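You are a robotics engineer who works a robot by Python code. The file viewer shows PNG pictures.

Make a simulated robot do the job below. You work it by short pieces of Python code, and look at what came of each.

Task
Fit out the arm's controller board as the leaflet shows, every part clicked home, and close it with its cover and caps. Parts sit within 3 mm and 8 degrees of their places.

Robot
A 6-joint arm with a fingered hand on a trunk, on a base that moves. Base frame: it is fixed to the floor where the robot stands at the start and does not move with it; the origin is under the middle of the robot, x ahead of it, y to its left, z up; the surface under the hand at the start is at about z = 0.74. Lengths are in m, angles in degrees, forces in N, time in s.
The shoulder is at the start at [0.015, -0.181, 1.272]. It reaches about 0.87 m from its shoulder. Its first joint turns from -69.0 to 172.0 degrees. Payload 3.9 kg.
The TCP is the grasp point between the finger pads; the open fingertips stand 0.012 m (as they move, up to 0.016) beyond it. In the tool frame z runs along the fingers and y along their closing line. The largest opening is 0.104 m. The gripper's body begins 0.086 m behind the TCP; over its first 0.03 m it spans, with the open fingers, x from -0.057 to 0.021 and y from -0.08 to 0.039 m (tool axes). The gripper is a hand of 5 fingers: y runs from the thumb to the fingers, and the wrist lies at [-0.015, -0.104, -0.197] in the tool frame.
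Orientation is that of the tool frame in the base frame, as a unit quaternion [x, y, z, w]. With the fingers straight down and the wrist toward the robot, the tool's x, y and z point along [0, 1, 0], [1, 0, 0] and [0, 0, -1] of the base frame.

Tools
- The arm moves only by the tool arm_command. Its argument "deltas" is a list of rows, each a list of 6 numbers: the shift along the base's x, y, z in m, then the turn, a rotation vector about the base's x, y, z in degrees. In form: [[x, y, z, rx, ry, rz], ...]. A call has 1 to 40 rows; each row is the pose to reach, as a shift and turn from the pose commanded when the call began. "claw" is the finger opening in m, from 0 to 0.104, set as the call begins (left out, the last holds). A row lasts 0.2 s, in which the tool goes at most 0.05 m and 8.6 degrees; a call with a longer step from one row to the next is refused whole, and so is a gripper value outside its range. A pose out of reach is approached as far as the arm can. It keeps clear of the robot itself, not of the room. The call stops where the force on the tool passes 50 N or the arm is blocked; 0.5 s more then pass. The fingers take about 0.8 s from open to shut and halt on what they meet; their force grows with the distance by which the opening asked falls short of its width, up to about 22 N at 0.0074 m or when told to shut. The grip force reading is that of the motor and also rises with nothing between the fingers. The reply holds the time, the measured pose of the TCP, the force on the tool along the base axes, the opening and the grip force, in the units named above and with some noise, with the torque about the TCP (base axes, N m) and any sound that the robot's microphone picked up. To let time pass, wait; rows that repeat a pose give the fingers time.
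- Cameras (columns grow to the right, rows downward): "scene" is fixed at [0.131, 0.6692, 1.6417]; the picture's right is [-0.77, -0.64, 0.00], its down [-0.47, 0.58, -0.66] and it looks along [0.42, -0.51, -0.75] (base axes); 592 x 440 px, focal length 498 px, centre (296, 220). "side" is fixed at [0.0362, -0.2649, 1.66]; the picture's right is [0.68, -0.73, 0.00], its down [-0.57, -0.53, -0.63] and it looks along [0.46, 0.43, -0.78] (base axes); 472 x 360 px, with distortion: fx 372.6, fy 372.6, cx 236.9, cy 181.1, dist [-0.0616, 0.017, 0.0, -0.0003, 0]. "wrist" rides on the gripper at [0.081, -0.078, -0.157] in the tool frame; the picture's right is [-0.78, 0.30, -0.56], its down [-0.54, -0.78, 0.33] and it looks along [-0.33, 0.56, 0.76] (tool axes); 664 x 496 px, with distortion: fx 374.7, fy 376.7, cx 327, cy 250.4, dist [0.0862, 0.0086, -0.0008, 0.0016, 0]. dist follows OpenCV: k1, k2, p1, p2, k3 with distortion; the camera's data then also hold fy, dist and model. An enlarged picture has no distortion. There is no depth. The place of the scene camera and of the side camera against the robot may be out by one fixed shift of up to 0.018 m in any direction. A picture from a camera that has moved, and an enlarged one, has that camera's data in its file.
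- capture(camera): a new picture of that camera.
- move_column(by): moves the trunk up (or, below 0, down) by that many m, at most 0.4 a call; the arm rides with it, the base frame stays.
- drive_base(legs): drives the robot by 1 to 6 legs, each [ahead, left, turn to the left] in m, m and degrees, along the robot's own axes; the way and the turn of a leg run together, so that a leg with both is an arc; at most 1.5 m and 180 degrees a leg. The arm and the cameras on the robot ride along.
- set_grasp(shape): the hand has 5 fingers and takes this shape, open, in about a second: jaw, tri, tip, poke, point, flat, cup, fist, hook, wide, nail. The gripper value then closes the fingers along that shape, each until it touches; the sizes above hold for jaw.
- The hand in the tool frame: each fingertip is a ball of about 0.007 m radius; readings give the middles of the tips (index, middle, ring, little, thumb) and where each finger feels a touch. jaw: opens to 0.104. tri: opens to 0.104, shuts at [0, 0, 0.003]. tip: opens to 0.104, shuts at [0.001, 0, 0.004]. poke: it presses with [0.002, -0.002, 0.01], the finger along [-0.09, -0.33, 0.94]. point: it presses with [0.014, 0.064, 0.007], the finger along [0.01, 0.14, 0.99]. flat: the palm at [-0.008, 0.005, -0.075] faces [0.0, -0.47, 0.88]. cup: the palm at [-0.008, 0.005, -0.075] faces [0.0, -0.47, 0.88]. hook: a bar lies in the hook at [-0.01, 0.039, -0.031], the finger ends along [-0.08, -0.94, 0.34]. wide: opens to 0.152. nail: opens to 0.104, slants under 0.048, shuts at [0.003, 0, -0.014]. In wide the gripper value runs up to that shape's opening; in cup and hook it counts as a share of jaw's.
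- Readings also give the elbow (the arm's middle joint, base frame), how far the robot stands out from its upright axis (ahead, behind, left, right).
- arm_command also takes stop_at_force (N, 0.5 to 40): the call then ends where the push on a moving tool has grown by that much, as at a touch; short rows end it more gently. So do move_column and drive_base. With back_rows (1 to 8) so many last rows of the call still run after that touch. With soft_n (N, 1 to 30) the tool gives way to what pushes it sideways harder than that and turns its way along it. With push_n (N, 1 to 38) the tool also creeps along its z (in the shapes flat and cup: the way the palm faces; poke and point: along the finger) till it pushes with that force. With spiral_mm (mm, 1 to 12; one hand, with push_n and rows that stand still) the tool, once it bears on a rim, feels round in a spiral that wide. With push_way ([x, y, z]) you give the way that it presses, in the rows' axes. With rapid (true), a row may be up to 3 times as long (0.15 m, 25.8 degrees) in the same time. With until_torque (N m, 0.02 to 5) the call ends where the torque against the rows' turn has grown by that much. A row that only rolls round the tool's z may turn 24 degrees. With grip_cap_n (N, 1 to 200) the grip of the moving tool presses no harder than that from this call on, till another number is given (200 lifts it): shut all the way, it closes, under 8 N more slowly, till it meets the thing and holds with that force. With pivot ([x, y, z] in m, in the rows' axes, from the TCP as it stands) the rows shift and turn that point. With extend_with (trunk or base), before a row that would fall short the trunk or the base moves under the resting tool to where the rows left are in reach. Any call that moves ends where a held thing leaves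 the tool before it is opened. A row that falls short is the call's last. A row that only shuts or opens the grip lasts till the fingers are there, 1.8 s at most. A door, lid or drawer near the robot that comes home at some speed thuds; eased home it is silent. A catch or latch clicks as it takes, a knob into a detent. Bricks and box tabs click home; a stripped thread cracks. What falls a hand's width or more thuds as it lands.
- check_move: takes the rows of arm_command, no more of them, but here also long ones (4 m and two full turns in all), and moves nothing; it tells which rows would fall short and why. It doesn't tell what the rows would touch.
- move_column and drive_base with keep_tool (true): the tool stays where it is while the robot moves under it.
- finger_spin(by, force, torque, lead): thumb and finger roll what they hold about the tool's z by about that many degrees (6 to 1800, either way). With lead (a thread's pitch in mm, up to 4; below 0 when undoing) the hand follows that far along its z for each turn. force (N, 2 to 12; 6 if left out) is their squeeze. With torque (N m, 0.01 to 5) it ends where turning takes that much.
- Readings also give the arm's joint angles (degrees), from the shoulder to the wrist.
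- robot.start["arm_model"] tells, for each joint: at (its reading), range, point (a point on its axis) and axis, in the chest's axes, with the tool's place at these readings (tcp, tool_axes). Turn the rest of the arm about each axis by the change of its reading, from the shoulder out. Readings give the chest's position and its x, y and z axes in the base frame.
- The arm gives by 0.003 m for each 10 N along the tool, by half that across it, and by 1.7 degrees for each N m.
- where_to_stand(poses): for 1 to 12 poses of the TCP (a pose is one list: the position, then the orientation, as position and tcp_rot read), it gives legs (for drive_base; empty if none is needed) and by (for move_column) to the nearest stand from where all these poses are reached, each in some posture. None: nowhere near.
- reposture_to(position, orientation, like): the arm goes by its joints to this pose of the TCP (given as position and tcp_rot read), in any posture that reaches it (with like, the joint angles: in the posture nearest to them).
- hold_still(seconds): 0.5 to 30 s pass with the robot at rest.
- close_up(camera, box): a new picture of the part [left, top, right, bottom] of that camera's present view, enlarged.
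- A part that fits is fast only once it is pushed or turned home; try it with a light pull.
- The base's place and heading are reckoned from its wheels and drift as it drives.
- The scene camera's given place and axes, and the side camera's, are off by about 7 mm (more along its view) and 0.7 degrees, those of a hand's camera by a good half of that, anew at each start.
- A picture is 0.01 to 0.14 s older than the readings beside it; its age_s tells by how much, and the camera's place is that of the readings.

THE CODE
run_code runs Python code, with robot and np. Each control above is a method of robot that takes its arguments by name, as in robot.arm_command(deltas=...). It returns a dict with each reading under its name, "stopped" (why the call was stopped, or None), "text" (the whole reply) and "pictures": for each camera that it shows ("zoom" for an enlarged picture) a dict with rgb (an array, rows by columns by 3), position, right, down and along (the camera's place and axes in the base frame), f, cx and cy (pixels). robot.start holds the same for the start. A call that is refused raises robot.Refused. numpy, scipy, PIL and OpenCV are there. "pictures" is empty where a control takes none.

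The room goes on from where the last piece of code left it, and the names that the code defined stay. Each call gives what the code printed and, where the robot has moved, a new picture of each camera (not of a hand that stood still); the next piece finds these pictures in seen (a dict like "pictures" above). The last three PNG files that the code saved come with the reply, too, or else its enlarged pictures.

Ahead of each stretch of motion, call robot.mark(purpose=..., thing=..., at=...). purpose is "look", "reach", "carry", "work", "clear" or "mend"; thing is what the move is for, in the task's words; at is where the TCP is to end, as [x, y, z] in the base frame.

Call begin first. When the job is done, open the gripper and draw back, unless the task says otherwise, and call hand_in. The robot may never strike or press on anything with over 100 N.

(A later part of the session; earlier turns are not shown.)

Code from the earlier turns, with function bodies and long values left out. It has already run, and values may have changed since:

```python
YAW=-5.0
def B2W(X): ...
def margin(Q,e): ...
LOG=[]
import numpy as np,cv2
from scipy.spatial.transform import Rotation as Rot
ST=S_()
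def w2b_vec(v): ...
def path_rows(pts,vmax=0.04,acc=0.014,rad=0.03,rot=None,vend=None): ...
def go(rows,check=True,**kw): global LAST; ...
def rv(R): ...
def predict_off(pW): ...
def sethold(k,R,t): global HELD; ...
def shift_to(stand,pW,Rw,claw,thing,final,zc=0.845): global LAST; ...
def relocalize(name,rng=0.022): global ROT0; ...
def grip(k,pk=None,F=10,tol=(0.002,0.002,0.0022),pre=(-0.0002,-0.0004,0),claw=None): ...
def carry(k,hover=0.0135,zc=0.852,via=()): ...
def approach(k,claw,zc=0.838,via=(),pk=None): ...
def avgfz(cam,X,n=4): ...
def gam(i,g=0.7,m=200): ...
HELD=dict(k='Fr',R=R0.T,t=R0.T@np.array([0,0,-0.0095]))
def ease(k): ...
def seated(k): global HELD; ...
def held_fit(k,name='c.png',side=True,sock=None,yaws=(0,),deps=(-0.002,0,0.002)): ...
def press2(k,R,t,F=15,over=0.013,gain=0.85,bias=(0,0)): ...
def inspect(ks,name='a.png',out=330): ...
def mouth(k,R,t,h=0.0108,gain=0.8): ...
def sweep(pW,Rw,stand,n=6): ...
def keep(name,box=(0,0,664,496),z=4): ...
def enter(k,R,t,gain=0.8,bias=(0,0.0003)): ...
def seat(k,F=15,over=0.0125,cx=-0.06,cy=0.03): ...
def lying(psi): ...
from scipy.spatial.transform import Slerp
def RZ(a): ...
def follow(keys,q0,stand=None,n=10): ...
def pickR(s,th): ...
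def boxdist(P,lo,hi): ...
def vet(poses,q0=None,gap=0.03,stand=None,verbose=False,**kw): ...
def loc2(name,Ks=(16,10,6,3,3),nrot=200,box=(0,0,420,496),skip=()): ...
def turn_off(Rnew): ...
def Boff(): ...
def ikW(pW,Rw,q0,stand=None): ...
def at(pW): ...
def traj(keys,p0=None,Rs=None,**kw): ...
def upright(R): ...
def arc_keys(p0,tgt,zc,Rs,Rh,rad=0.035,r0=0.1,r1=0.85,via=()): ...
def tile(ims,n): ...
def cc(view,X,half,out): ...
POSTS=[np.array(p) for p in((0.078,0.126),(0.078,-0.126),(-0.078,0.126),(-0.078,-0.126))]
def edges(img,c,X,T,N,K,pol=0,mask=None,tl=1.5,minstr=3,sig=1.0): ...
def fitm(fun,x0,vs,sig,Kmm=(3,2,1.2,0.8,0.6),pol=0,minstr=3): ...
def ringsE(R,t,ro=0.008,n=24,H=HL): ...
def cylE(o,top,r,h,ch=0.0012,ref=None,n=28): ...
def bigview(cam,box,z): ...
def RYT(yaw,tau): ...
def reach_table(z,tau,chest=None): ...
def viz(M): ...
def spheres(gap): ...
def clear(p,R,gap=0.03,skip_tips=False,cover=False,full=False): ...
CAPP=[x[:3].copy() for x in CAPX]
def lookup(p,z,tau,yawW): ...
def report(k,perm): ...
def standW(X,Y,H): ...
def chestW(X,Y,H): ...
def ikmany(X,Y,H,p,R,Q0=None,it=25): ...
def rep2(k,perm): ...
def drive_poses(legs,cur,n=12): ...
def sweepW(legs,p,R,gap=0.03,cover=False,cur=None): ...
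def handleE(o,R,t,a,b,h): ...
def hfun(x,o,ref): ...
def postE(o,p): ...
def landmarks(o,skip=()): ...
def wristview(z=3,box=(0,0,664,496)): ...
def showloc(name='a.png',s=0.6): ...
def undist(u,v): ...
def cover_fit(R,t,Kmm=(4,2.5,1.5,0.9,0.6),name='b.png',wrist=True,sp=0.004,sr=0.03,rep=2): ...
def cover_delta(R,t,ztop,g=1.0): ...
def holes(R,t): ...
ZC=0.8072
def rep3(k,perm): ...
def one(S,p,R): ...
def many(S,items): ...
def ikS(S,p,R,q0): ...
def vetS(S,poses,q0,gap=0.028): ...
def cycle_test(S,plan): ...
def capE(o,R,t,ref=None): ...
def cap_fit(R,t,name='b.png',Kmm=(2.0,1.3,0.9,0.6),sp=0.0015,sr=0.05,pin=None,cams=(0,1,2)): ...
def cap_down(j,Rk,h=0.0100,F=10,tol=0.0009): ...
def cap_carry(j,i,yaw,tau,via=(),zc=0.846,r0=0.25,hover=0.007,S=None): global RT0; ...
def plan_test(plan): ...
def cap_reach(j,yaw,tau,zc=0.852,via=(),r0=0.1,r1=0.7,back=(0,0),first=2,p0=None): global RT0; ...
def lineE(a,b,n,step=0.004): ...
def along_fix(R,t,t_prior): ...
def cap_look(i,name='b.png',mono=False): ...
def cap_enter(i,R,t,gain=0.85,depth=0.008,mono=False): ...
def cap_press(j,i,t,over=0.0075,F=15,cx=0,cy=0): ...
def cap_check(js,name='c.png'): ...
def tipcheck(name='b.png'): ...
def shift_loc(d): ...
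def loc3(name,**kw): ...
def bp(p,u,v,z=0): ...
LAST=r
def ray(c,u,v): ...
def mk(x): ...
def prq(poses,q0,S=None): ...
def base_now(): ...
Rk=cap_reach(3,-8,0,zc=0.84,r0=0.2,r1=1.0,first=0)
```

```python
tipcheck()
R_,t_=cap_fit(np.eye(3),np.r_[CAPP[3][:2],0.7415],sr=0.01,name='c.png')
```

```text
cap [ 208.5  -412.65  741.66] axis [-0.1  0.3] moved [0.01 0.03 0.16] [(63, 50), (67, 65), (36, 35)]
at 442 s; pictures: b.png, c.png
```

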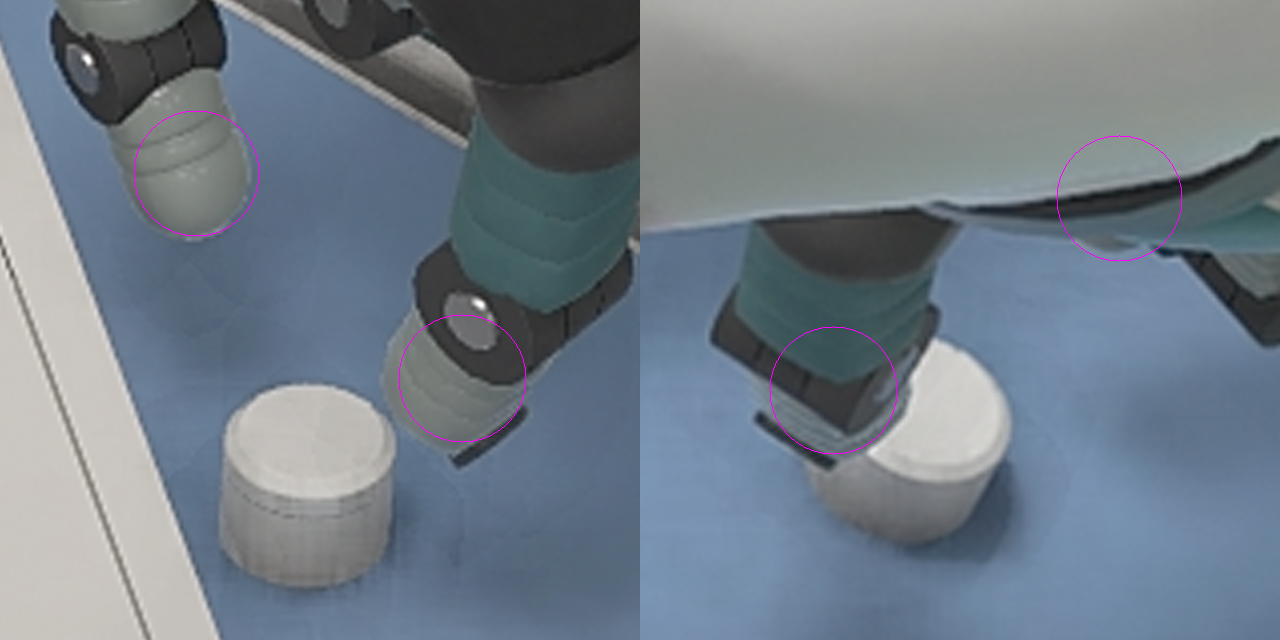

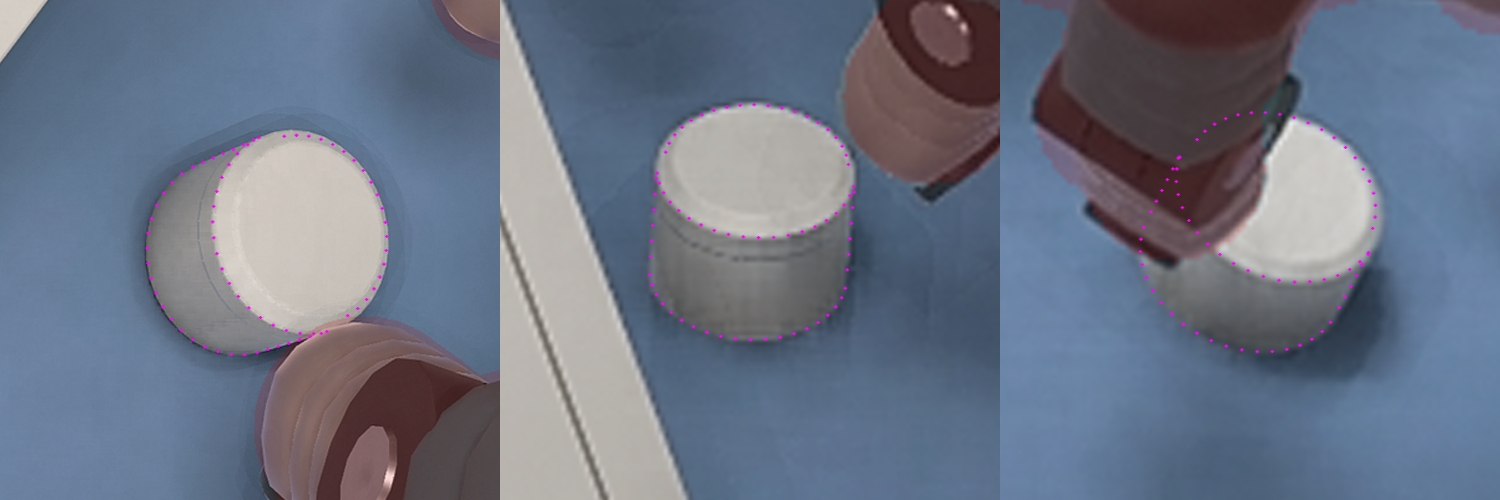

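```python
res=cap_down(3,Rk,h=0.0098);print(res is not None, LAST['touch'] if 'touch' in LAST else None);showloc(s=0.5)
tipcheck('c.png')
```

```text
t 443.8 F [0.19, -0.08, -0.29] gap 0.0297 grip 0.1 q [-8.7, 51.4, 0.0, 67.0, 27.7, -36.7, 47.7]
loc at cap: pinch [ 208.26 -413.62  751.6 ] tilt [0.03 0.07 0.15] boff [ 3.8 16.3  1. ] rot [-0.01  0.04  1.12] n 44 inl 42 med 0.20
err [-0.2 -1.   0.3] tool [-1.  -0.1 -0.3]
t 444.6 F [0.6, 0.55, -0.31] gap 0.0297 grip 0.0 q [-8.4, 51.2, 0.0, 67.0, 27.6, -36.9, 47.6]
loc at cap: pinch [ 208.54 -411.89  752.88] tilt [-0.04 -0.04  0.09] boff [ 4.3 16.   1.4] rot [-0.01  0.04  1.12] n 41 inl 38 med 0.27
err [0.1 0.8 1.6] tool [ 0.8 -0.  -1.6]
t 446.4 F [0.04, -0.04, 0.15] gap 0.0166 grip 4.0 q [-8.4, 51.2, 0.0, 67.0, 27.6, -36.9, 47.6] touch [(0, [0.0004, 0.0081, 0.0037]), (4, [-0.0008, -0.0116, 0.0023])]
cap [ 207.41 -413.19  742.12] axis [ 0.5 -0. ] moved [-1.01 -0.54  0.62] [(34, 27), (34, 34), (25, 24)]
in hand [-1.43 -0.95 10.75] [[0.0012, 0.0134, 0.0034], [-0.0077, -0.0032, -0.0551], [-0.0251, -0.0066, -0.0615], [-0.0355, -0.0066, -0.0687], [-0.0005, -0.0168, 0.0016]]
True [[0.0004, 0.0081, 0.0037], None, None, None, [-0.0008, -0.0116, 0.0023]]
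at 446 s; pictures: scene, wrist, side, b.png, a.png, c.png
```

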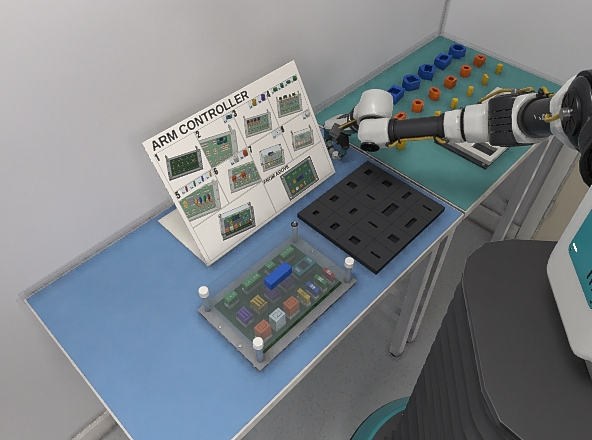

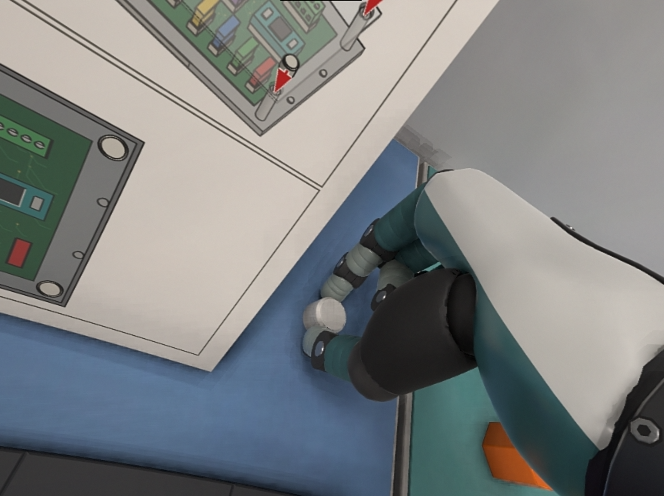

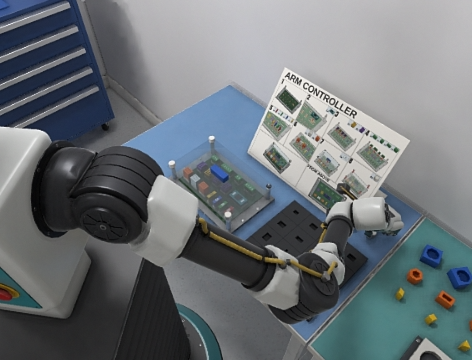

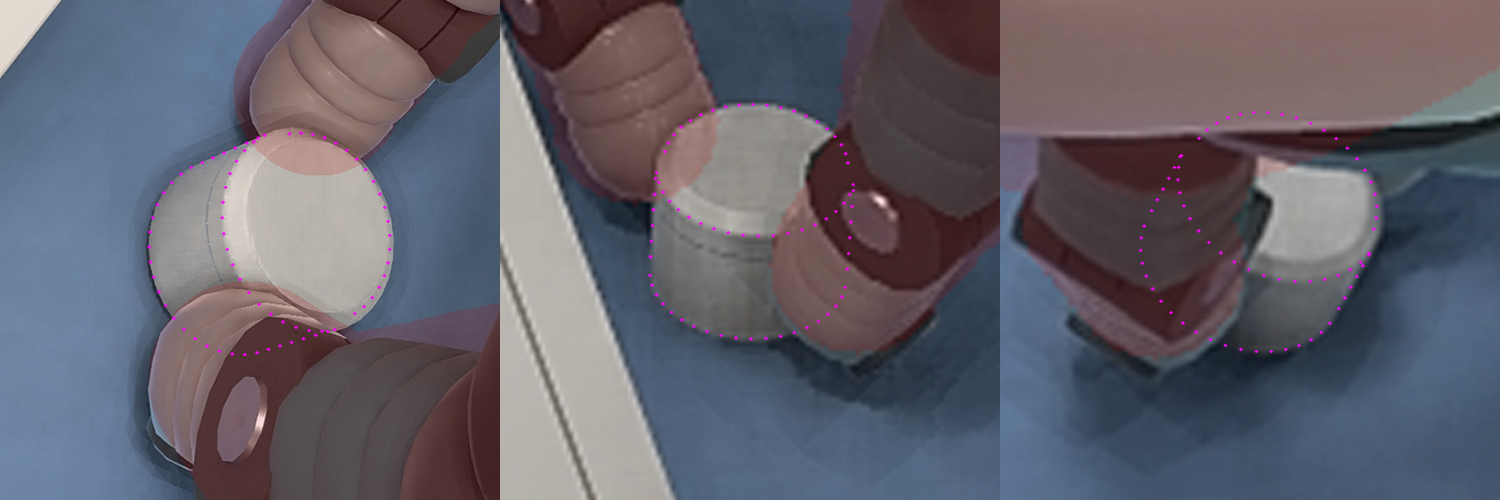

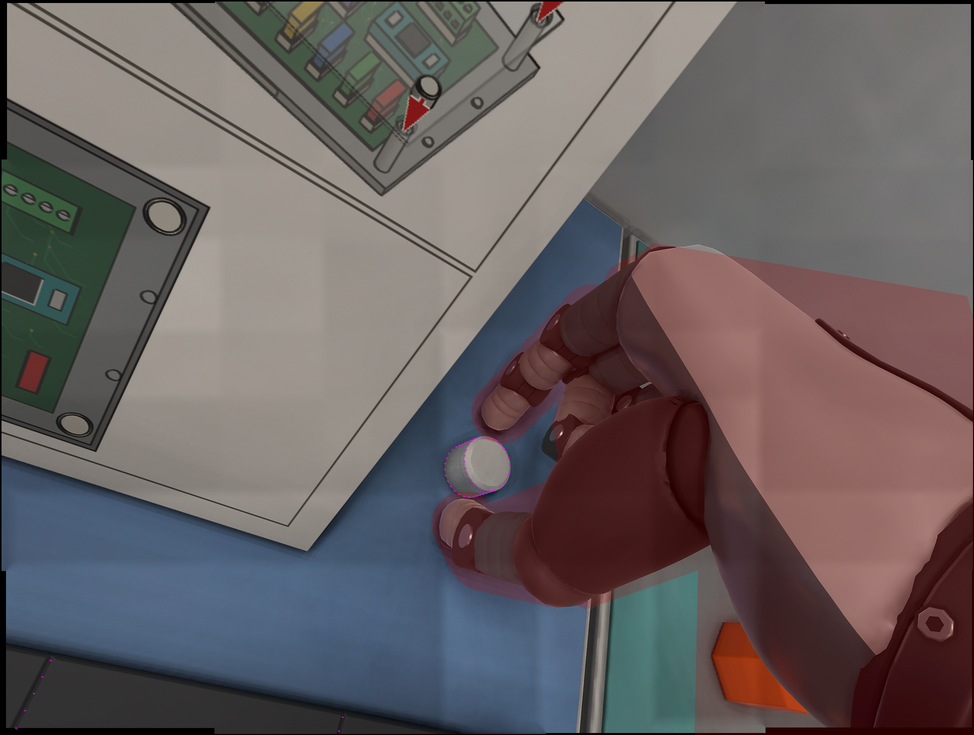

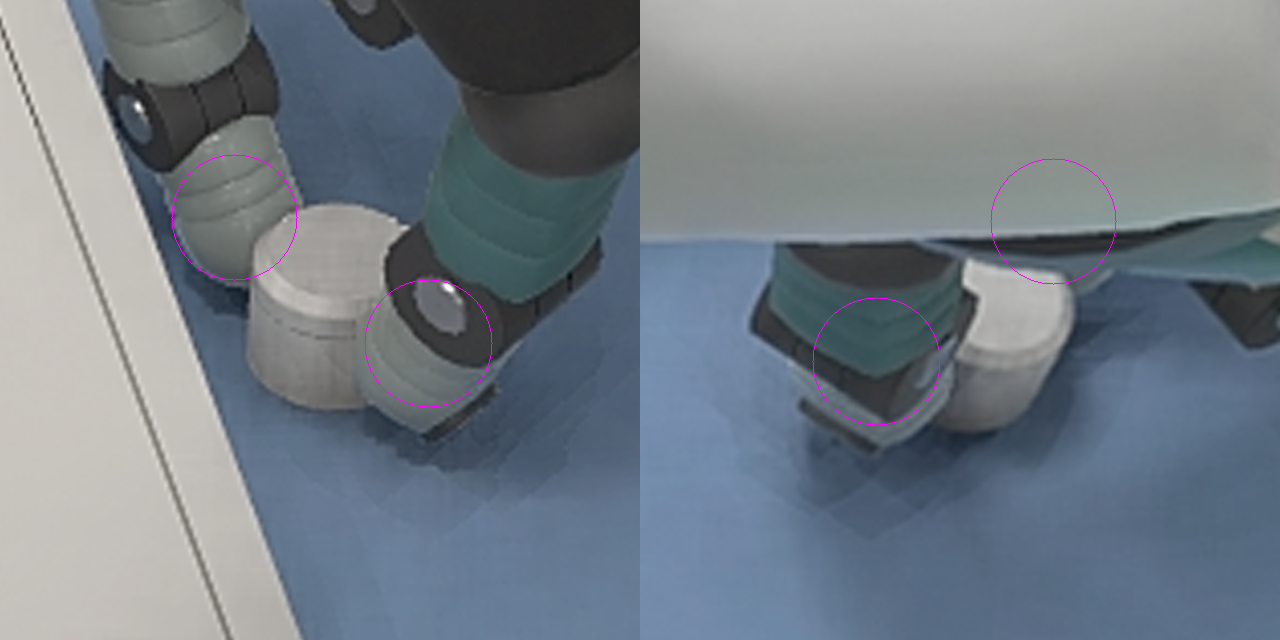

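```python
r=robot.capture(camera='wrist');print({k:r.get(k) for k in('t','finger_gap','gripper_force','touch','force')})
u=ST.p-ST.c[0];u/=np.linalg.norm(u);shift_loc(u*0.0014);print(ST.p*1000)
R,t=cap_fit(np.eye(3),np.r_[0.2075,-0.4132,0.7415],sr=0.03);sethold('cap',R,t);print('in hand',(HELD['t']*1000).round(2))
for y2 in(0,10,20):
  for via in([(0.11,-0.39)],[(0.125,-0.375)]):
    Rh=RYT(y2,0);tgt=np.r_[POSTS[1],0.8162+0.008]-Rh@HELD['t']
    rows,poses=traj(arc_keys(ST.p,tgt,0.85,ST.R,Rh,rad=0.03,r0=0.3,r1=0.92,via=via),vmax=0.028,acc=0.005,wmax=6)
    print('carry',y2,via,vetS(base_now(),poses,LAST['joint angles'])[1])
prq(poses,LAST['joint angles']);
```

```text
{'t': None, 'finger_gap': None, 'gripper_force': None, 'touch': None, 'force': None}
[ 209.0429 -412.5492  751.7504]
cap [ 207.41 -413.27  742.16] axis [0.5 0.2] moved [-0.03 -0.05  0.66] [(39, 33), (43, 42), (24, 22)]
in hand [-0.93 -1.52  9.59]
carry 0 [(0.11, -0.39)] n 22 m -50 dq 30 q [-66, 134, 113, 11, -48, 161] cl (26, 'leaflet', 4)
carry 0 [(0.125, -0.375)] n 22 m -50 dq 24 q [-66, 134, 113, 11, -48, 161] cl (26, 'leaflet', 4)
carry 10 [(0.11, -0.39)] n 22 m -50 dq 30 q [-66, 129, 111, 1, -44, 155] cl (26, 'leaflet', 4)
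carry 10 [(0.125, -0.375)] n 22 m -50 dq 18 q [-4, 23, 111, 1, -74, 39] cl (26, 'leaflet', 4)
carry 20 [(0.11, -0.39)] n 22 m -50 dq 30 q [-66, 126, 108, -8, -37, 151] cl (26, 'leaflet', 4)
carry 20 [(0.125, -0.375)] n 22 m -50 dq 21 q [-66, 126, 108, -8, -37, 151] cl (26, 'leaflet', 4)
[ 209. -413.  755.] [-0. -0. -8.] [ -9.  52.  67.  28. -36.  47.] 19 (26, 'leaflet', 4)
[ 209. -413.  762.] [-0. -0. -8.] [-11.  53.  69.  29. -37.  49.] 20 (26, 'leaflet', 4)
[ 209. -413.  774.] [-0. -0. -8.] [-13.  55.  71.  30. -37.  52.] 21 (27, 'leaflet', 4)
[ 209. -413.  791.] [-0. -0. -8.] [-17.  59.  75.  31. -38.  55.] 23 (29, 'leaflet', 4)
[ 209. -413.  813.] [-0. -0. -8.] [-22.  65.  79.  33. -37.  62.] 25 (32, 'leaflet', 3)
[ 205. -411.  839.] [-0. -0. -8.] [-37.  77.  84.  32. -31.  80.] 19 (32, 'stand', 3)
[ 184. -402.  850.] [-0. -0. -8.] [-39.  78.  92.  36. -34.  80.] -50 (33, 'leaflet', 1)
[ 160. -391.  850.] [-0. -0. -7.] [-42.  78. 100.  37. -37.  80.] -50 (38, 'leaflet', 1)
[ 137. -378.  850.] [-0. -0. -5.] [-45.  78. 106.  37. -37.  80.] -50 (51, 'leaflet', 1)
[ 123. -356.  850.] [-0. -0. -3.] [-45.  76. 110.  33. -39.  80.] -50 (63, 'leaflet', 1)
[ 117. -331.  850.] [-0. -0.  0.] [-42.  74. 111.  28. -42.  80.] -50 (68, 'leaflet', 1)
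[ 112. -305.  850.] [-0. -0.  3.] [-40.  72. 111.  23. -44.  80.] -50 (72, 'leaflet', 1)
[ 107. -279.  850.] [-0. -0.  7.] [-38.  71. 112.  19. -45.  80.] -50 (77, 'leaflet', 1)
[ 103. -253.  850.] [-0. -0. 10.] [-43.  78. 112.  13. -43.  90.] -50 (81, 'leaflet', 1)
[  98. -227.  850.] [-0. -0. 13.] [-53.  93. 111.   4. -37. 111.] 8 (86, 'leaflet', 1)
[  93. -201.  850.] [-0. -0. 16.] [-58. 102. 111.  -1. -36. 123.] 3 (90, 'leaflet', 0)
[  88. -175.  850.] [-0. -0. 18.] [-61. 109. 111.  -4. -36. 132.] 0 (78, 'posts', 10)
[  84. -154.  850.] [-0. -0. 20.] [-63. 115. 111.  -6. -36. 138.] -1 (67, 'posts', 10)
[  81. -137.  849.] [ 0.  0. 20.] [-65. 120. 111.  -6. -37. 143.] -2 (60, 'parts', 5)
[  79. -127.  844.] [ 0.  0. 20.] [-66. 123. 110.  -7. -37. 147.] -50 (50, 'parts', 5)
[  79. -125.  837.] [ 0.  0. 20.] [-66. 125. 109.  -8. -38. 150.] -50 (43, 'parts', 5)
[  79. -125.  834.] [ 0.  0. 20.] [-66. 126. 108.  -8. -37. 151.] -50 (41, 'parts', 5)
at 446 s; pictures: b.png
```

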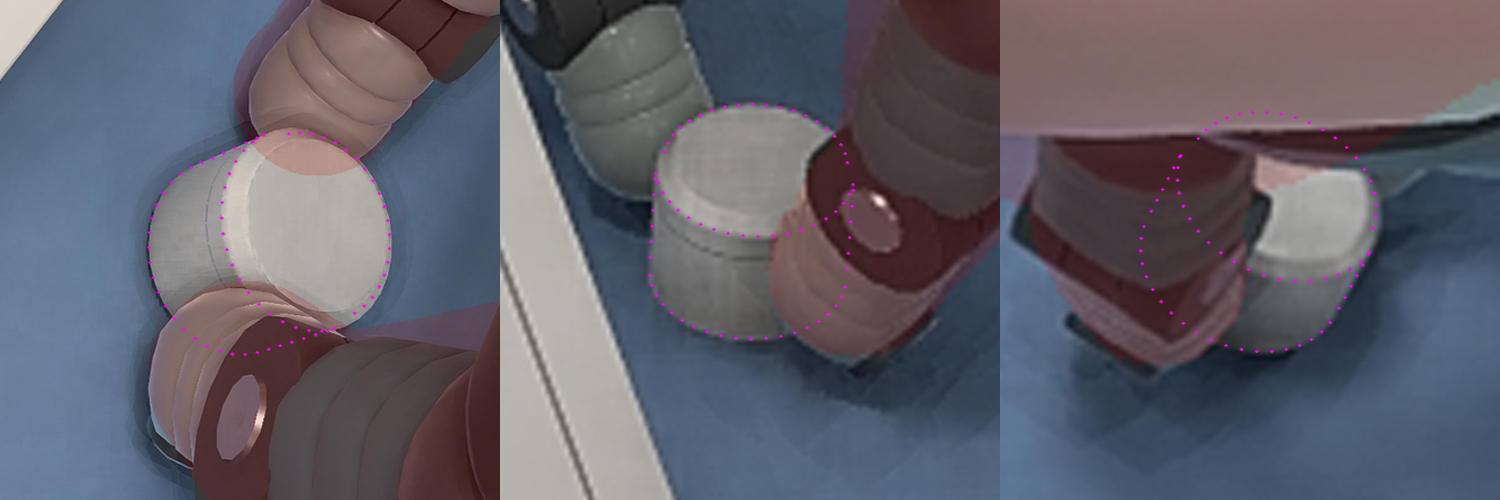

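```python
def keys2(p0,pts,Rs,Rh,rad=0.03,r0=0.1,r1=0.85):
    M=np.array([w2b_vec(e) for e in np.eye(3)]).T
    X=np.array(path_rows([np.array(q)-p0 for q in pts],vmax=0.004,acc=1,rad=rad))[:,:3]@M
    sl=Slerp([0,1],Rot.from_matrix([Rs,Rh]));U=np.arange(1,len(X)+1)/len(X);w=np.clip((U-r0)/(r1-r0),0,1);w=0.5*w+0.5*w*w*(3-2*w)
    return [(u,p0+x,sl(v).as_matrix()) for u,x,v in zip(U,X,w)]
for y2 in(5,10,20):
    Rh=RYT(y2,0);tgt=np.r_[POSTS[1],0.8162+0.008]-Rh@HELD['t']
    pts=[[ST.p[0],ST.p[1],0.792],[0.122,-0.385,0.795],[0.10,-0.27,0.812],[0.083,-0.175,0.848],[tgt[0],tgt[1],0.848],tgt]
    rows,poses=traj(keys2(ST.p,pts,ST.R,Rh,rad=0.04,r0=0.4,r1=0.93),vmax=0.028,acc=0.005,wmax=6)
    print(y2,vetS(base_now(),poses,LAST['joint angles'])[1],robot.check_move(deltas=rows)['text'][:40])
    if y2==10: prq(poses,LAST['joint angles']);print([clear(p,R,0.018,False,cover=True)[0] for p,R in poses])
```

```text
5 n 20 m 14 dq 16 q [-3, 21, 110, -3, -77, 42] cl (26, 'leaflet', 4) every row is in reach
fingertips at the 
10 n 20 m 14 dq 16 q [-4, 23, 111, 1, -74, 39] cl (26, 'leaflet', 4) every row is in reach
fingertips at the 
[ 209. -413.  755.] [-0. -0. -8.] [ -9.  52.  67.  28. -36.  47.] 19 (26, 'leaflet', 4)
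[ 209. -413.  762.] [-0. -0. -8.] [-11.  53.  69.  29. -37.  49.] 20 (26, 'leaflet', 4)
[ 207. -412.  774.] [-0. -0. -8.] [-14.  56.  72.  29. -37.  52.] 21 (26, 'leaflet', 4)
[ 197. -409.  787.] [-0. -0. -8.] [-20.  60.  78.  28. -37.  60.] 24 (28, 'leaflet', 3)
[ 177. -402.  793.] [-0. -0. -8.] [-29.  64.  84.  24. -36.  72.] 23 (28, 'leaflet', 2)
[ 151. -394.  794.] [-0. -0. -8.] [-39.  69.  89.  17. -34.  88.] 22 (27, 'leaflet', 1)
[ 130. -378.  796.] [-0. -0. -8.] [-48.  74.  94.  10. -34. 103.] 14 (33, 'leaflet', 1)
[ 117. -356.  799.] [-0. -0. -8.] [-47.  73.  99.   9. -39. 103.] 14 (44, 'leaflet', 1)
[ 111. -330.  803.] [-0. -0. -7.] [-40.  67. 103.  11. -46.  93.] 22 (50, 'leaflet', 1)
[ 106. -304.  807.] [-0. -0. -5.] [-34.  61. 105.  11. -51.  84.] 27 (56, 'leaflet', 1)
[ 102. -278.  812.] [-0. -0. -3.] [-29.  56. 108.  11. -56.  77.] 32 (63, 'leaflet', 1)
[  97. -253.  819.] [-0. -0. -0.] [-25.  52. 110.  11. -59.  70.] 30 (71, 'leaflet', 1)
[  92. -228.  828.] [-0. -0.  3.] [-22.  48. 112.  10. -63.  64.] 27 (79, 'leaflet', 1)
[  88. -203.  837.] [-0. -0.  5.] [-18.  43. 114.  10. -67.  57.] 26 (88, 'leaflet', 1)
[  84. -178.  845.] [-0. -0.  8.] [-13.  38. 115.   9. -71.  51.] 25 (76, 'posts', 10)
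[  82. -156.  848.] [-0. -0.  9.] [-10.  32. 115.   7. -74.  45.] 25 (66, 'posts', 10)
[  80. -139.  847.] [ 0.  0. 10.] [ -7.  28. 114.   4. -75.  42.] 26 (58, 'parts', 5)
[  80. -128.  843.] [ 0.  0. 10.] [ -5.  24. 113.   2. -76.  39.] 27 (49, 'parts', 5)
[  79. -125.  837.] [ 0.  0. 10.] [ -4.  23. 111.   1. -75.  39.] 28 (41, 'parts', 5)
[  79. -125.  834.] [ 0.  0. 10.] [ -4.  23. 111.   1. -74.  39.] 29 (39, 'parts', 5)
[(5, 'table', 5), (13, 'table', 5), (25, 'table', 5), (28, 'leaflet', 3), (28, 'leaflet', 2), (29, 'leaflet', 1), (33, 'tray', 5), (36, 'tray', 5), (40, 'tray', 5), (44, 'tray', 5), (49, 'tray', 5), (56, 'tray', 5), (65, 'tray', 5), (64, 'cover', 0), (46, 'cover', 0), (32, 'posts', 0), (25, 'posts', 5), (20, 'posts', 5), (13, 'posts', 5), (11, 'posts', 5)]
20 n 20 m 14 dq 16 q [-7, 28, 112, 9, -70, 32] cl (26, 'leaflet', 4) every row is in reach
fingertips at the
at 446 s; pictures: scene, wrist, side
```

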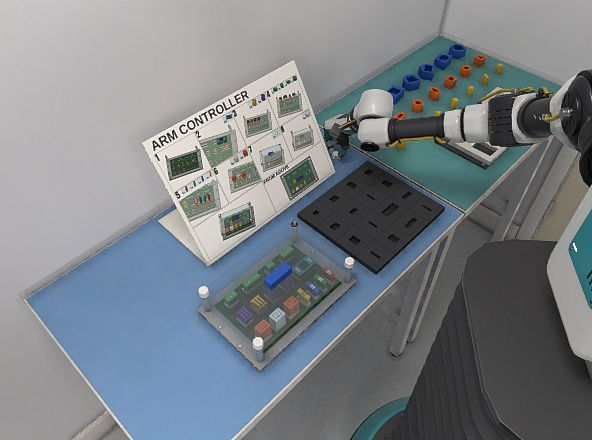

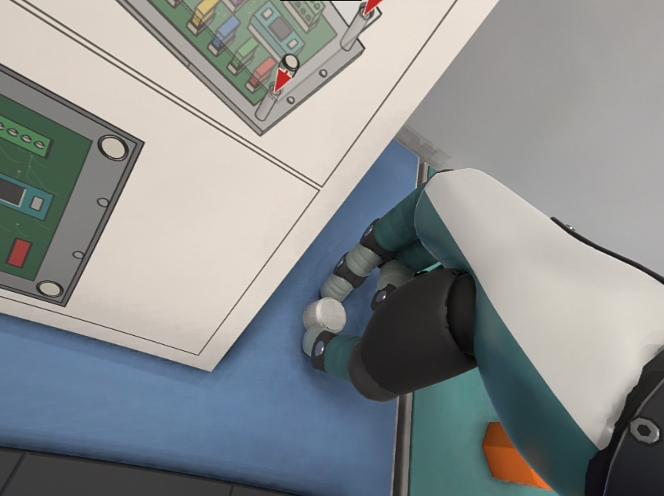

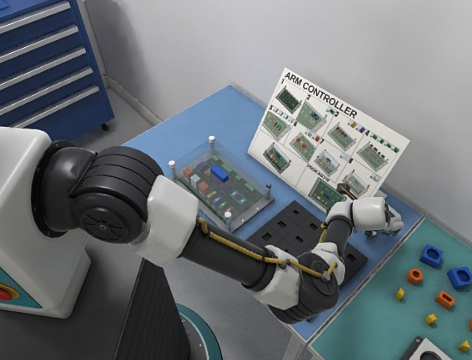

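```python
Rh=RYT(15,0);tgt=np.r_[POSTS[1],0.8162+0.009]-Rh@HELD['t']
pts=[[ST.p[0],ST.p[1],0.787],[0.122,-0.385,0.790],[0.10,-0.27,0.810],[0.083,-0.178,0.848],[tgt[0],tgt[1],0.848],tgt]
rows,poses=traj(keys2(ST.p,pts,ST.R,Rh,rad=0.04,r0=0.4,r1=0.93),vmax=0.026,acc=0.005,wmax=6)
q,s=vetS(base_now(),poses,LAST['joint angles']);print(s);assert ' m -' not in s
robot.mark(purpose='carry',thing='cap',at=at(np.r_[POSTS[1],ZC]-Rh@HELD['t']))
r=go(rows+rows[-1:]*3)
print(r['stopped'])
predict_off(tgt);turn_off(Rh);RT0=Rh
loc3('cap over',Ks=(20,12,7,4,3),hide=None);showloc()
R,t=cap_fit(ST.R@HELD['R'],ST.p+ST.R@HELD['t'],pin=POSTS[1],Kmm=(2.5,1.6,1.0,0.6))
print('to pin',((t-np.r_[POSTS[1],0.8162])*1000).round(2),'predicted',((ST.p+ST.R@HELD['t']-np.r_[POSTS[1],0.8162])*1000).round(2))
```

```text
n 20 m 17 dq 14 q [-6, 25, 112, 5, -72, 35] cl (26, 'leaflet', 2)
t 451.1 F [0.15, -0.13, 0.16] gap 0.0152 grip 4.7 q [-4.3, 24.6, 0.0, 111.3, 4.7, -72.9, 34.7] touch [(0, [0.0003, 0.0071, 0.0038]), (4, [-0.0001, -0.0102, 0.0025])]
None
loc cap over: pinch [  78.83 -123.52  834.59] tilt [0.1  0.1  0.14] boff [-1.2 14.2 -0.2] rot [-0.27  0.12  1.11] n 542 inl 449 med 0.54
cap [  77.79 -124.71  825.12] axis [-1.3 -0. ] moved [-0.02  0.06  0.12] [(36, 30), (38, 34), (31, 26)]
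to pin [-0.21  1.29  8.92] predicted [-0.42  1.2   8.8 ]
at 451 s; pictures: scene, wrist, side, a.png, b.png
```

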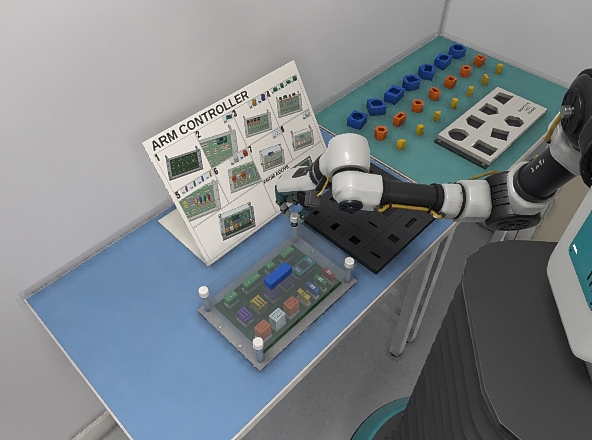

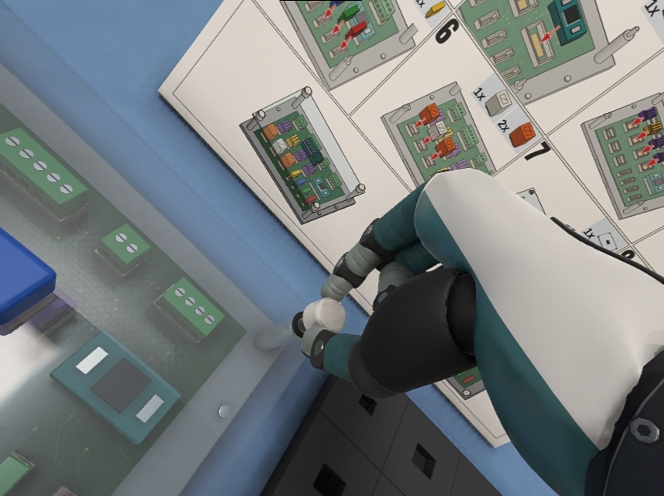

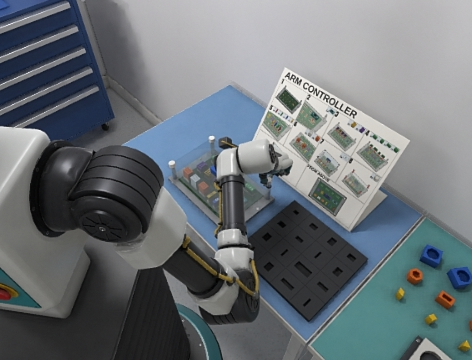

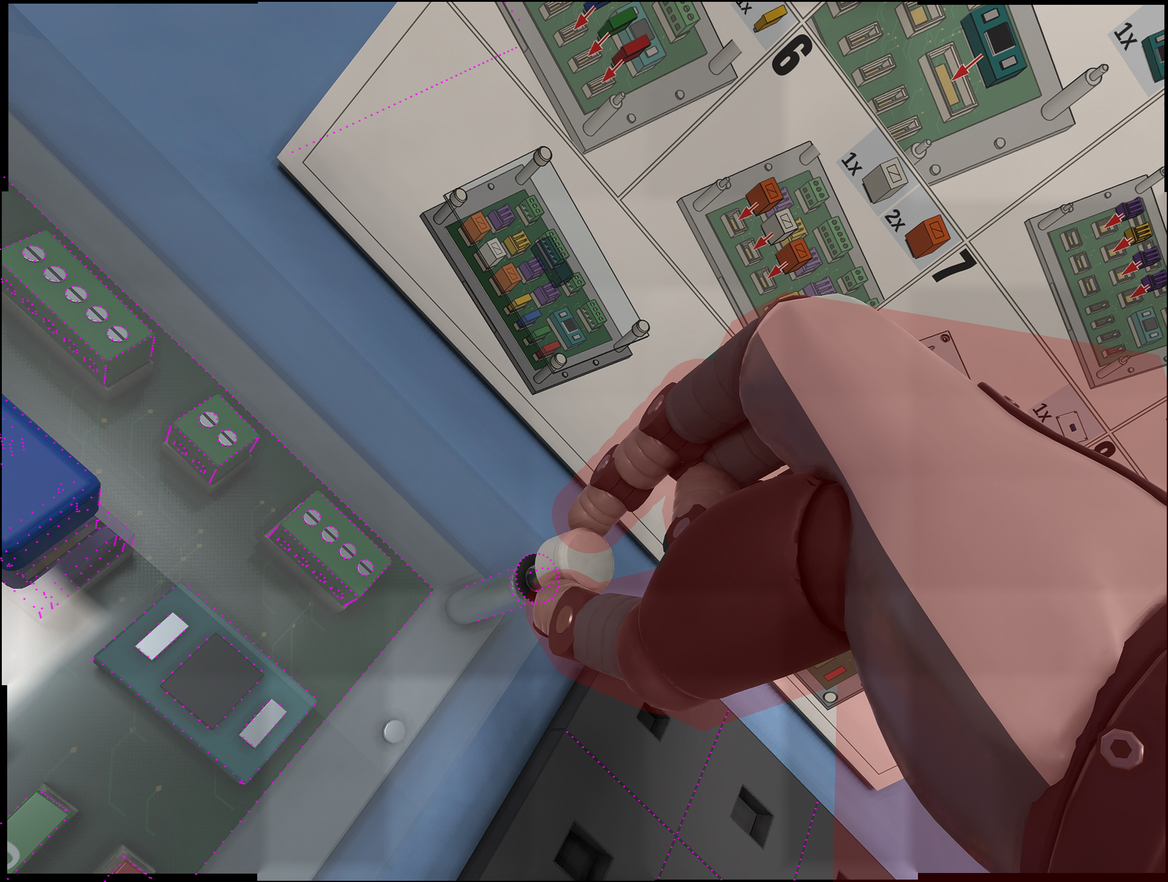

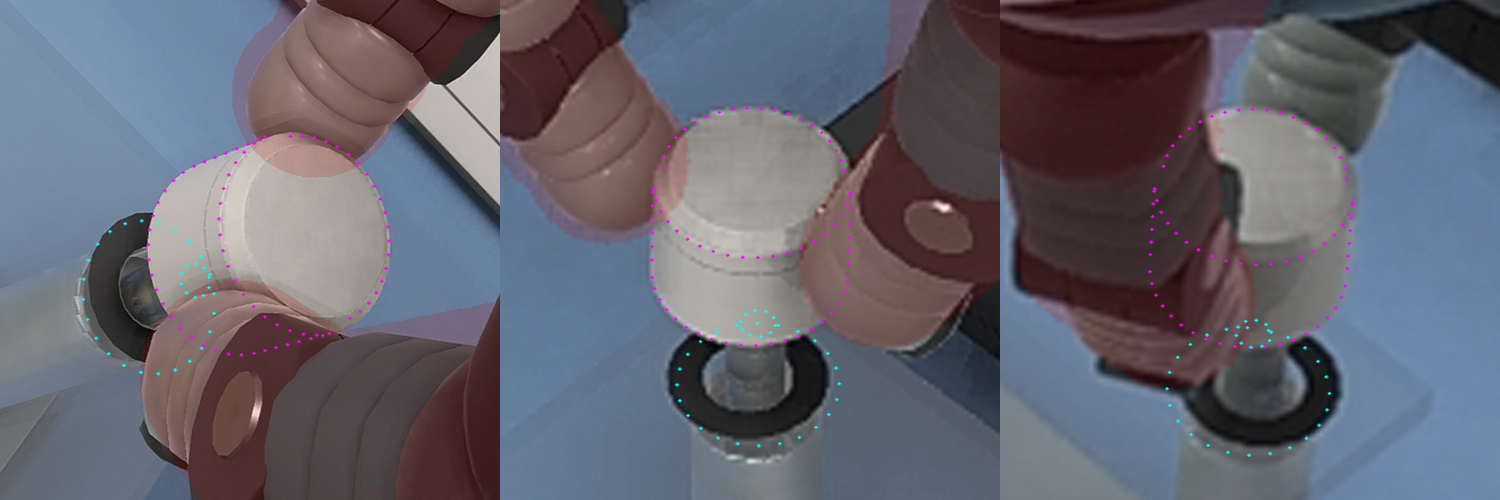

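```python
for r in LOG[-48:]:
    print(r['t'],r.get('finger_gap'),r.get('gripper_force'),r['force'],[x for x in (r.get('touch') or []) if x],r.get('heard',''),r['stopped'])
print(LAST['text'])
```

```text
308.7 0.0145 10.9 [0.3, 0.3, -0.9] [[0.0002, 0.008, 0.0039], [0.0004, -0.011, 0.0031]]  None
312.8 0.0146 10.9 [-0.1, -0.1, 0.4] [[0.0002, 0.008, 0.0045], [-0.0001, -0.012, 0.0027]]  None
314.4 0.0148 10.8 [-1.4, 0.7, 5.2] [[0.0006, 0.0084, 0.004], [-0.0003, -0.0124, 0.0033]]  None
316.4 0.0153 14.3 [-4.1, -1.0, 16.1] [[0.0009, 0.0084, 0.0034], [0.0003, -0.012, 0.0025]] snap None
317.1 0.0149 15.1 [-2.9, -0.8, 3.5] [[0.0015, 0.0062, 0.0028], [0.0017, -0.0132, 0.0032]]  None
321.6 0.0309 0.2 [1.5, 0.5, -0.1] []  None
330.3 0.0388 0.1 [-0.5, 0.3, 0.3] []  None
332.6 0.0191 16.1 [-0.5, 0.2, -0.4] [[0.008, 0.0117, 0.0043], [-0.0088, 0.0113, 0.0045], [-0.0003, -0.0112, 0.0016]]  None
334.4 0.0079 15.8 [0.3, 1.2, 0.3] []  stopped in row 8: the held thing left the tool; the commanded pose is now the measured one
337.3 0.0376 0.1 [0.0, -0.3, -0.3] []  None
339.5 0.0158 22.1 [0.4, -0.2, -0.2] [[0.0088, 0.0105, 0.0037], [-0.0098, 0.0103, 0.0038], [0.0006, -0.0118, 0.0023]]  None
341.2 0.0157 22.0 [-0.2, 0.1, -2.9] [[0.0088, 0.0093, 0.0035], [-0.0092, 0.0097, 0.0039], [-0.0002, -0.0118, 0.003]]  None
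348.6 0.0145 22.1 [0.0, -0.8, -2.3] [[0.0087, 0.0103, 0.0043], [-0.0063, 0.0098, 0.0038], [0.0021, -0.0125, 0.0026]]  None
350.0 0.0145 21.8 [-0.8, 0.4, -3.2] [[0.0095, 0.0104, 0.004], [-0.0071, 0.0101, 0.0037], [0.0012, -0.0119, 0.0028]]  None
351.3 0.0146 22.2 [0.2, 0.7, -2.9] [[0.0087, 0.01, 0.0036], [-0.0079, 0.01, 0.0043], [0.0012, -0.012, 0.0025]]  None
354.3 0.0146 22.0 [-0.9, 0.7, -0.5] [[0.0089, 0.0103, 0.0037], [-0.0086, 0.0093, 0.0044], [0.0009, -0.0117, 0.0035]]  stopped in row 12: the force on the tool changed by as much as was asked; the commanded pose now lies on the row's line, as far along as the tool got
357.1 0.0379 0.2 [-0.8, -0.3, -0.8] []  None
365.0 0.0291 0.0 [-0.7, 0.2, -0.3] []  None
366.6 0.0291 0.1 [-0.1, 1.0, -0.6] []  None
368.0 0.0144 10.2 [-0.2, -0.3, 0.5] [[-0.0001, 0.0097, 0.004], [0.0002, -0.0092, 0.0024]]  None
373.0 0.0129 9.8 [0.3, 0.6, 0.8] [[0.0009, 0.0098, 0.0044], [0.0002, -0.0086, 0.0034]]  None
375.1 0.013 9.9 [-0.3, 0.3, 1.2] [[0.0002, 0.0098, 0.0043], [-0.0006, -0.0091, 0.0028]]  None
376.9 0.0143 14.6 [-0.2, 2.2, 10.3] [[0.0002, 0.0089, 0.0031], [-0.0014, -0.0104, 0.003]] snap None
378.2 0.014 14.9 [3.2, 2.2, -3.4] [[0.0004, 0.01, 0.0044], [0.0, -0.0091, 0.0032]]  None
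383.9 0.0309 0.1 [0.5, -0.2, -0.2] []  None
385.3 0.0309 0.1 [0.0, 0.2, 0.7] []  None
386.1 0.0309 0.1 [0.3, -0.2, 0.2] []  None
387.9 0.0159 10.1 [0.0, -0.3, 1.1] [[0.0006, 0.0093, 0.0042], [0.0002, -0.0091, 0.004]]  None
389.6 0.0259 0.0 [-0.4, 0.3, -0.2] []  None
391.2 0.0168 9.4 [-0.1, 1.1, 0.0] [[0.0003, 0.0098, 0.0044], [0.0003, -0.0098, 0.0028]]  None
398.4 0.0165 10.4 [-0.3, -0.4, -0.7] [[0.0008, 0.0083, 0.0037], [0.001, -0.0082, 0.0036]]  None
400.5 0.0165 10.2 [0.2, 1.1, 0.2] [[0.0005, 0.009, 0.0039], [0.0009, -0.009, 0.0034]]  None
402.3 0.0159 15.1 [-1.4, 2.1, 9.9] [[-0.0002, 0.0089, 0.0036], [0.0003, -0.0092, 0.0017]] snap None
403.7 0.0152 15.4 [-0.1, 0.6, 0.3] [[0.0001, 0.0093, 0.0043], [0.0006, -0.0088, 0.003]]  None
410.9 0.0306 0.1 [-0.1, -0.1, 0.2] []  None
412.6 0.0306 0.1 [0.7, 0.6, 0.0] []  None
414.4 0.0163 10.4 [-0.1, -0.4, -0.6] [[0.0002, 0.0076, 0.0042], [0.0009, -0.0111, 0.0028]]  None
421.4 0.0162 10.1 [-0.2, 1.0, -0.1] [[0.0005, 0.0074, 0.0033], [0.001, -0.0095, 0.0027]]  None
423.5 0.0162 10.2 [1.2, 0.5, 1.3] [[0.0009, 0.0095, 0.0039], [0.0025, -0.0097, 0.0028]]  None
425.4 0.0151 14.9 [-1.0, 2.6, 14.6] [[0.0006, 0.0095, 0.005], [0.0005, -0.0105, 0.0015]] snap None
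426.7 0.0147 14.6 [-1.2, -1.1, -3.6] [[0.0006, 0.0091, 0.0036], [0.0026, -0.0097, 0.0023]]  None
429.9 0.0297 0.0 [0.4, -1.1, 0.8] []  None
439.1 0.0297 0.1 [-0.2, 0.2, 0.5] []  None
442.1 0.0297 0.1 [0.1, 0.3, 0.3] []  None
443.8 0.0297 0.1 [0.4, -0.3, 0.5] []  None
444.6 0.0297 0.0 [0.0, -0.1, -1.5] []  None
446.4 0.0166 4.0 [0.4, -0.3, 0.0] [[0.0004, 0.0081, 0.0037], [-0.0008, -0.0116, 0.0023]]  None
451.1 0.0152 4.7 [0.5, -0.2, -0.3] [[0.0003, 0.0071, 0.0038], [-0.0001, -0.0102, 0.0025]]  None
t: 451.1
position: [0.5898, 0.1151, 0.8378]
tcp_rot: [0.649, 0.761, 0.003, -0.002]
force: [0.5, -0.2, -0.3]
mean force: [0.15, -0.13, 0.16]
wrist_torque: [-0.01, 0.01, 0.04]
finger_gap: 0.0152
gripper_force: 4.7
shape: tip
fingertips: [[0.0012, 0.0134, 0.0034], [-0.0076, -0.0028, -0.0569], [-0.0248, -0.0058, -0.0643], [-0.0362, -0.0055, -0.0698], [-0.0002, -0.0165, 0.0027]]
touch: [[0.0003, 0.0071, 0.0038], -, -, -, [-0.0001, -0.0102, 0.0025]]
joint angles: [-4.3, 24.6, 0.0, 111.3, 4.7, -72.9, 34.7]
elbow: [0.2239, -0.0657, 0.9694]
joints allow a turn about the tool's z of: [90.0, -130.0]
trunk travel left (down, up): [-0.375, 0.083]
robot x, y, heading: [0.0335, 0.1912, 34.2]
stands out: [0.464, 0.312, 0.284, 0.442]
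chest position: [0.0123, 0.1732, 1.271]
chest axes: [[0.8274, 0.5612, -0.0195], [-0.5613, 0.8276, 0.0029], [0.0177, 0.0085, 0.9998]]
at 451 s; pictures: none, as the robot has not moved
```

```python
sethold('cap',R,t)
R,t=cap_enter(1,R,t,gain=0.8)
print(LAST['stopped'],LAST['gripper_force'])
```

```text
t 453.3 F [-0.25, -0.12, 0.34] gap 0.0153 grip 5.1 q [-4.6, 23.5, 0.0, 108.7, 3.8, -70.0, 34.2] touch [(0, [-0.0001, 0.0079, 0.0042]), (4, [0.0, -0.0115, 0.0021])]
loc cap: pinch [  79.84 -122.05  817.56] tilt [ 0.4  -0.04  0.28] boff [-0.8 14.6 -0. ] rot [-0.    0.    1.17] n 259 inl 195 med 0.48
cap [  77.74 -122.88  809.95] axis [-1.8  0.3] moved [-1.14  0.39  1.86] [(38, 33), (19, 13), (7, 6)]
to seat [-0.26  3.12  2.75]
None 5.1
at 453 s; pictures: scene, wrist, side, b.png
```

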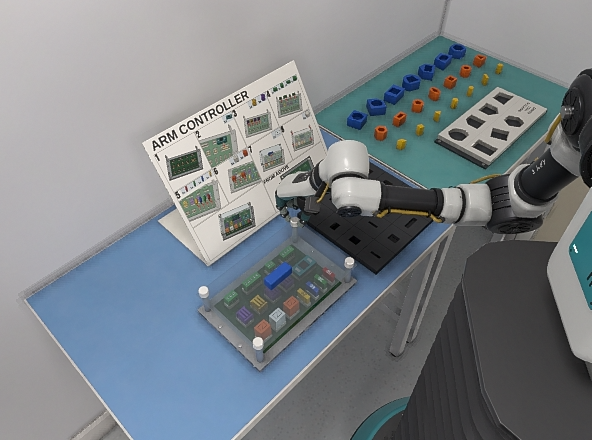

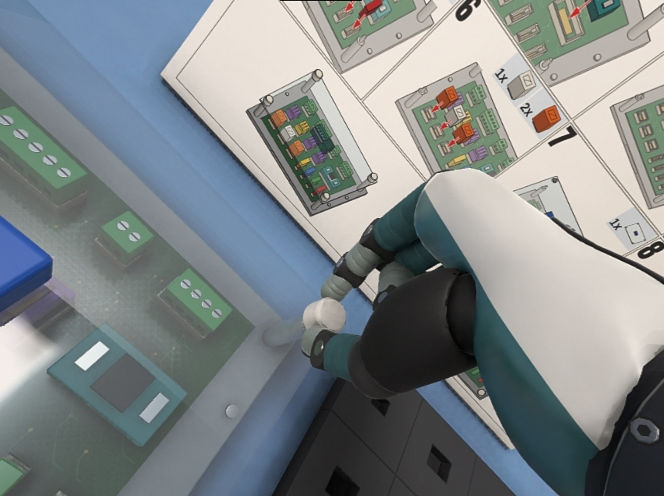

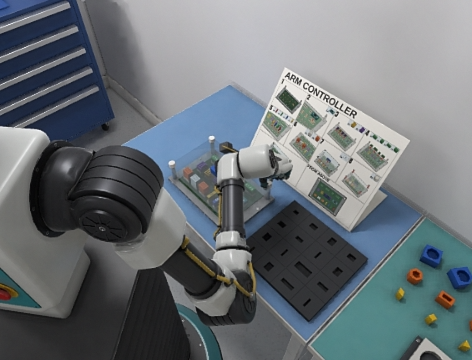

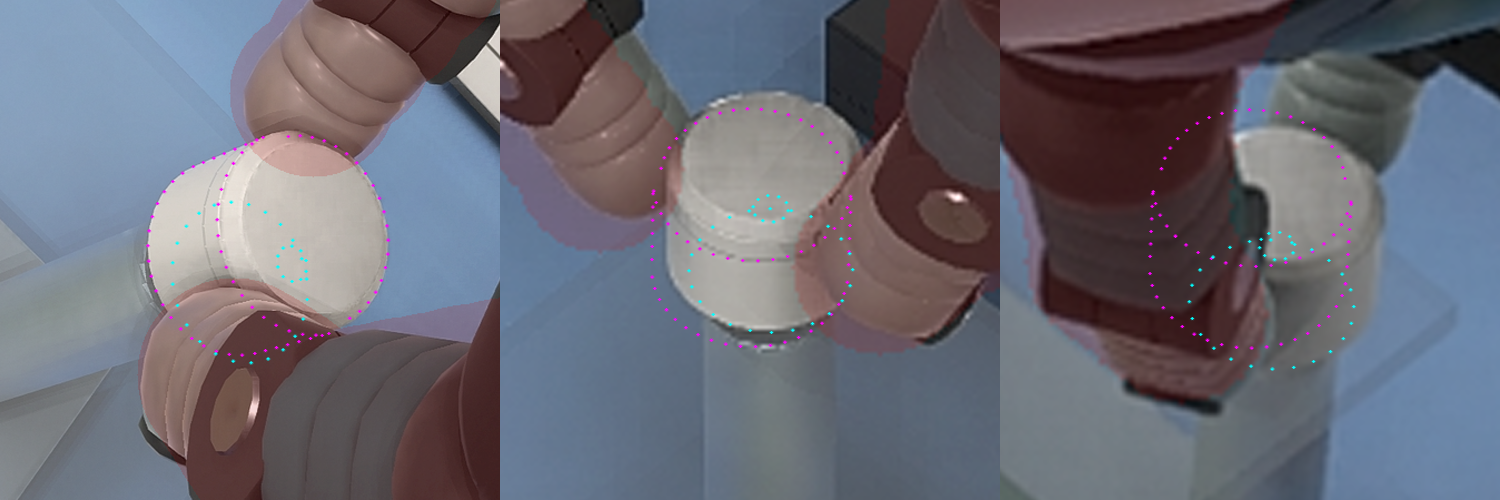

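```python
showloc()
Rf,tf=cap_fit(np.eye(3),np.r_[POSTS[1],ZC+0.0022],pin=POSTS[1],cams=(1,2),name='c.png',sr=0.02)
print('to seat',((tf-np.r_[POSTS[1],ZC])*1000).round(2))
print([ (r['t'],r['position']) for r in LOG[-2:]])
```

```text
cap [  78.7  -125.98  808.97] axis [-0.2  0.7] moved [ 0.67  0.11 -0.43] [(35, 30), (27, 23)]
to seat [0.7  0.02 1.77]
[(451.1, [0.5898, 0.1151, 0.8378]), (453.3, [0.5918, 0.1137, 0.8218])]
at 453 s; pictures: a.png, c.png
```

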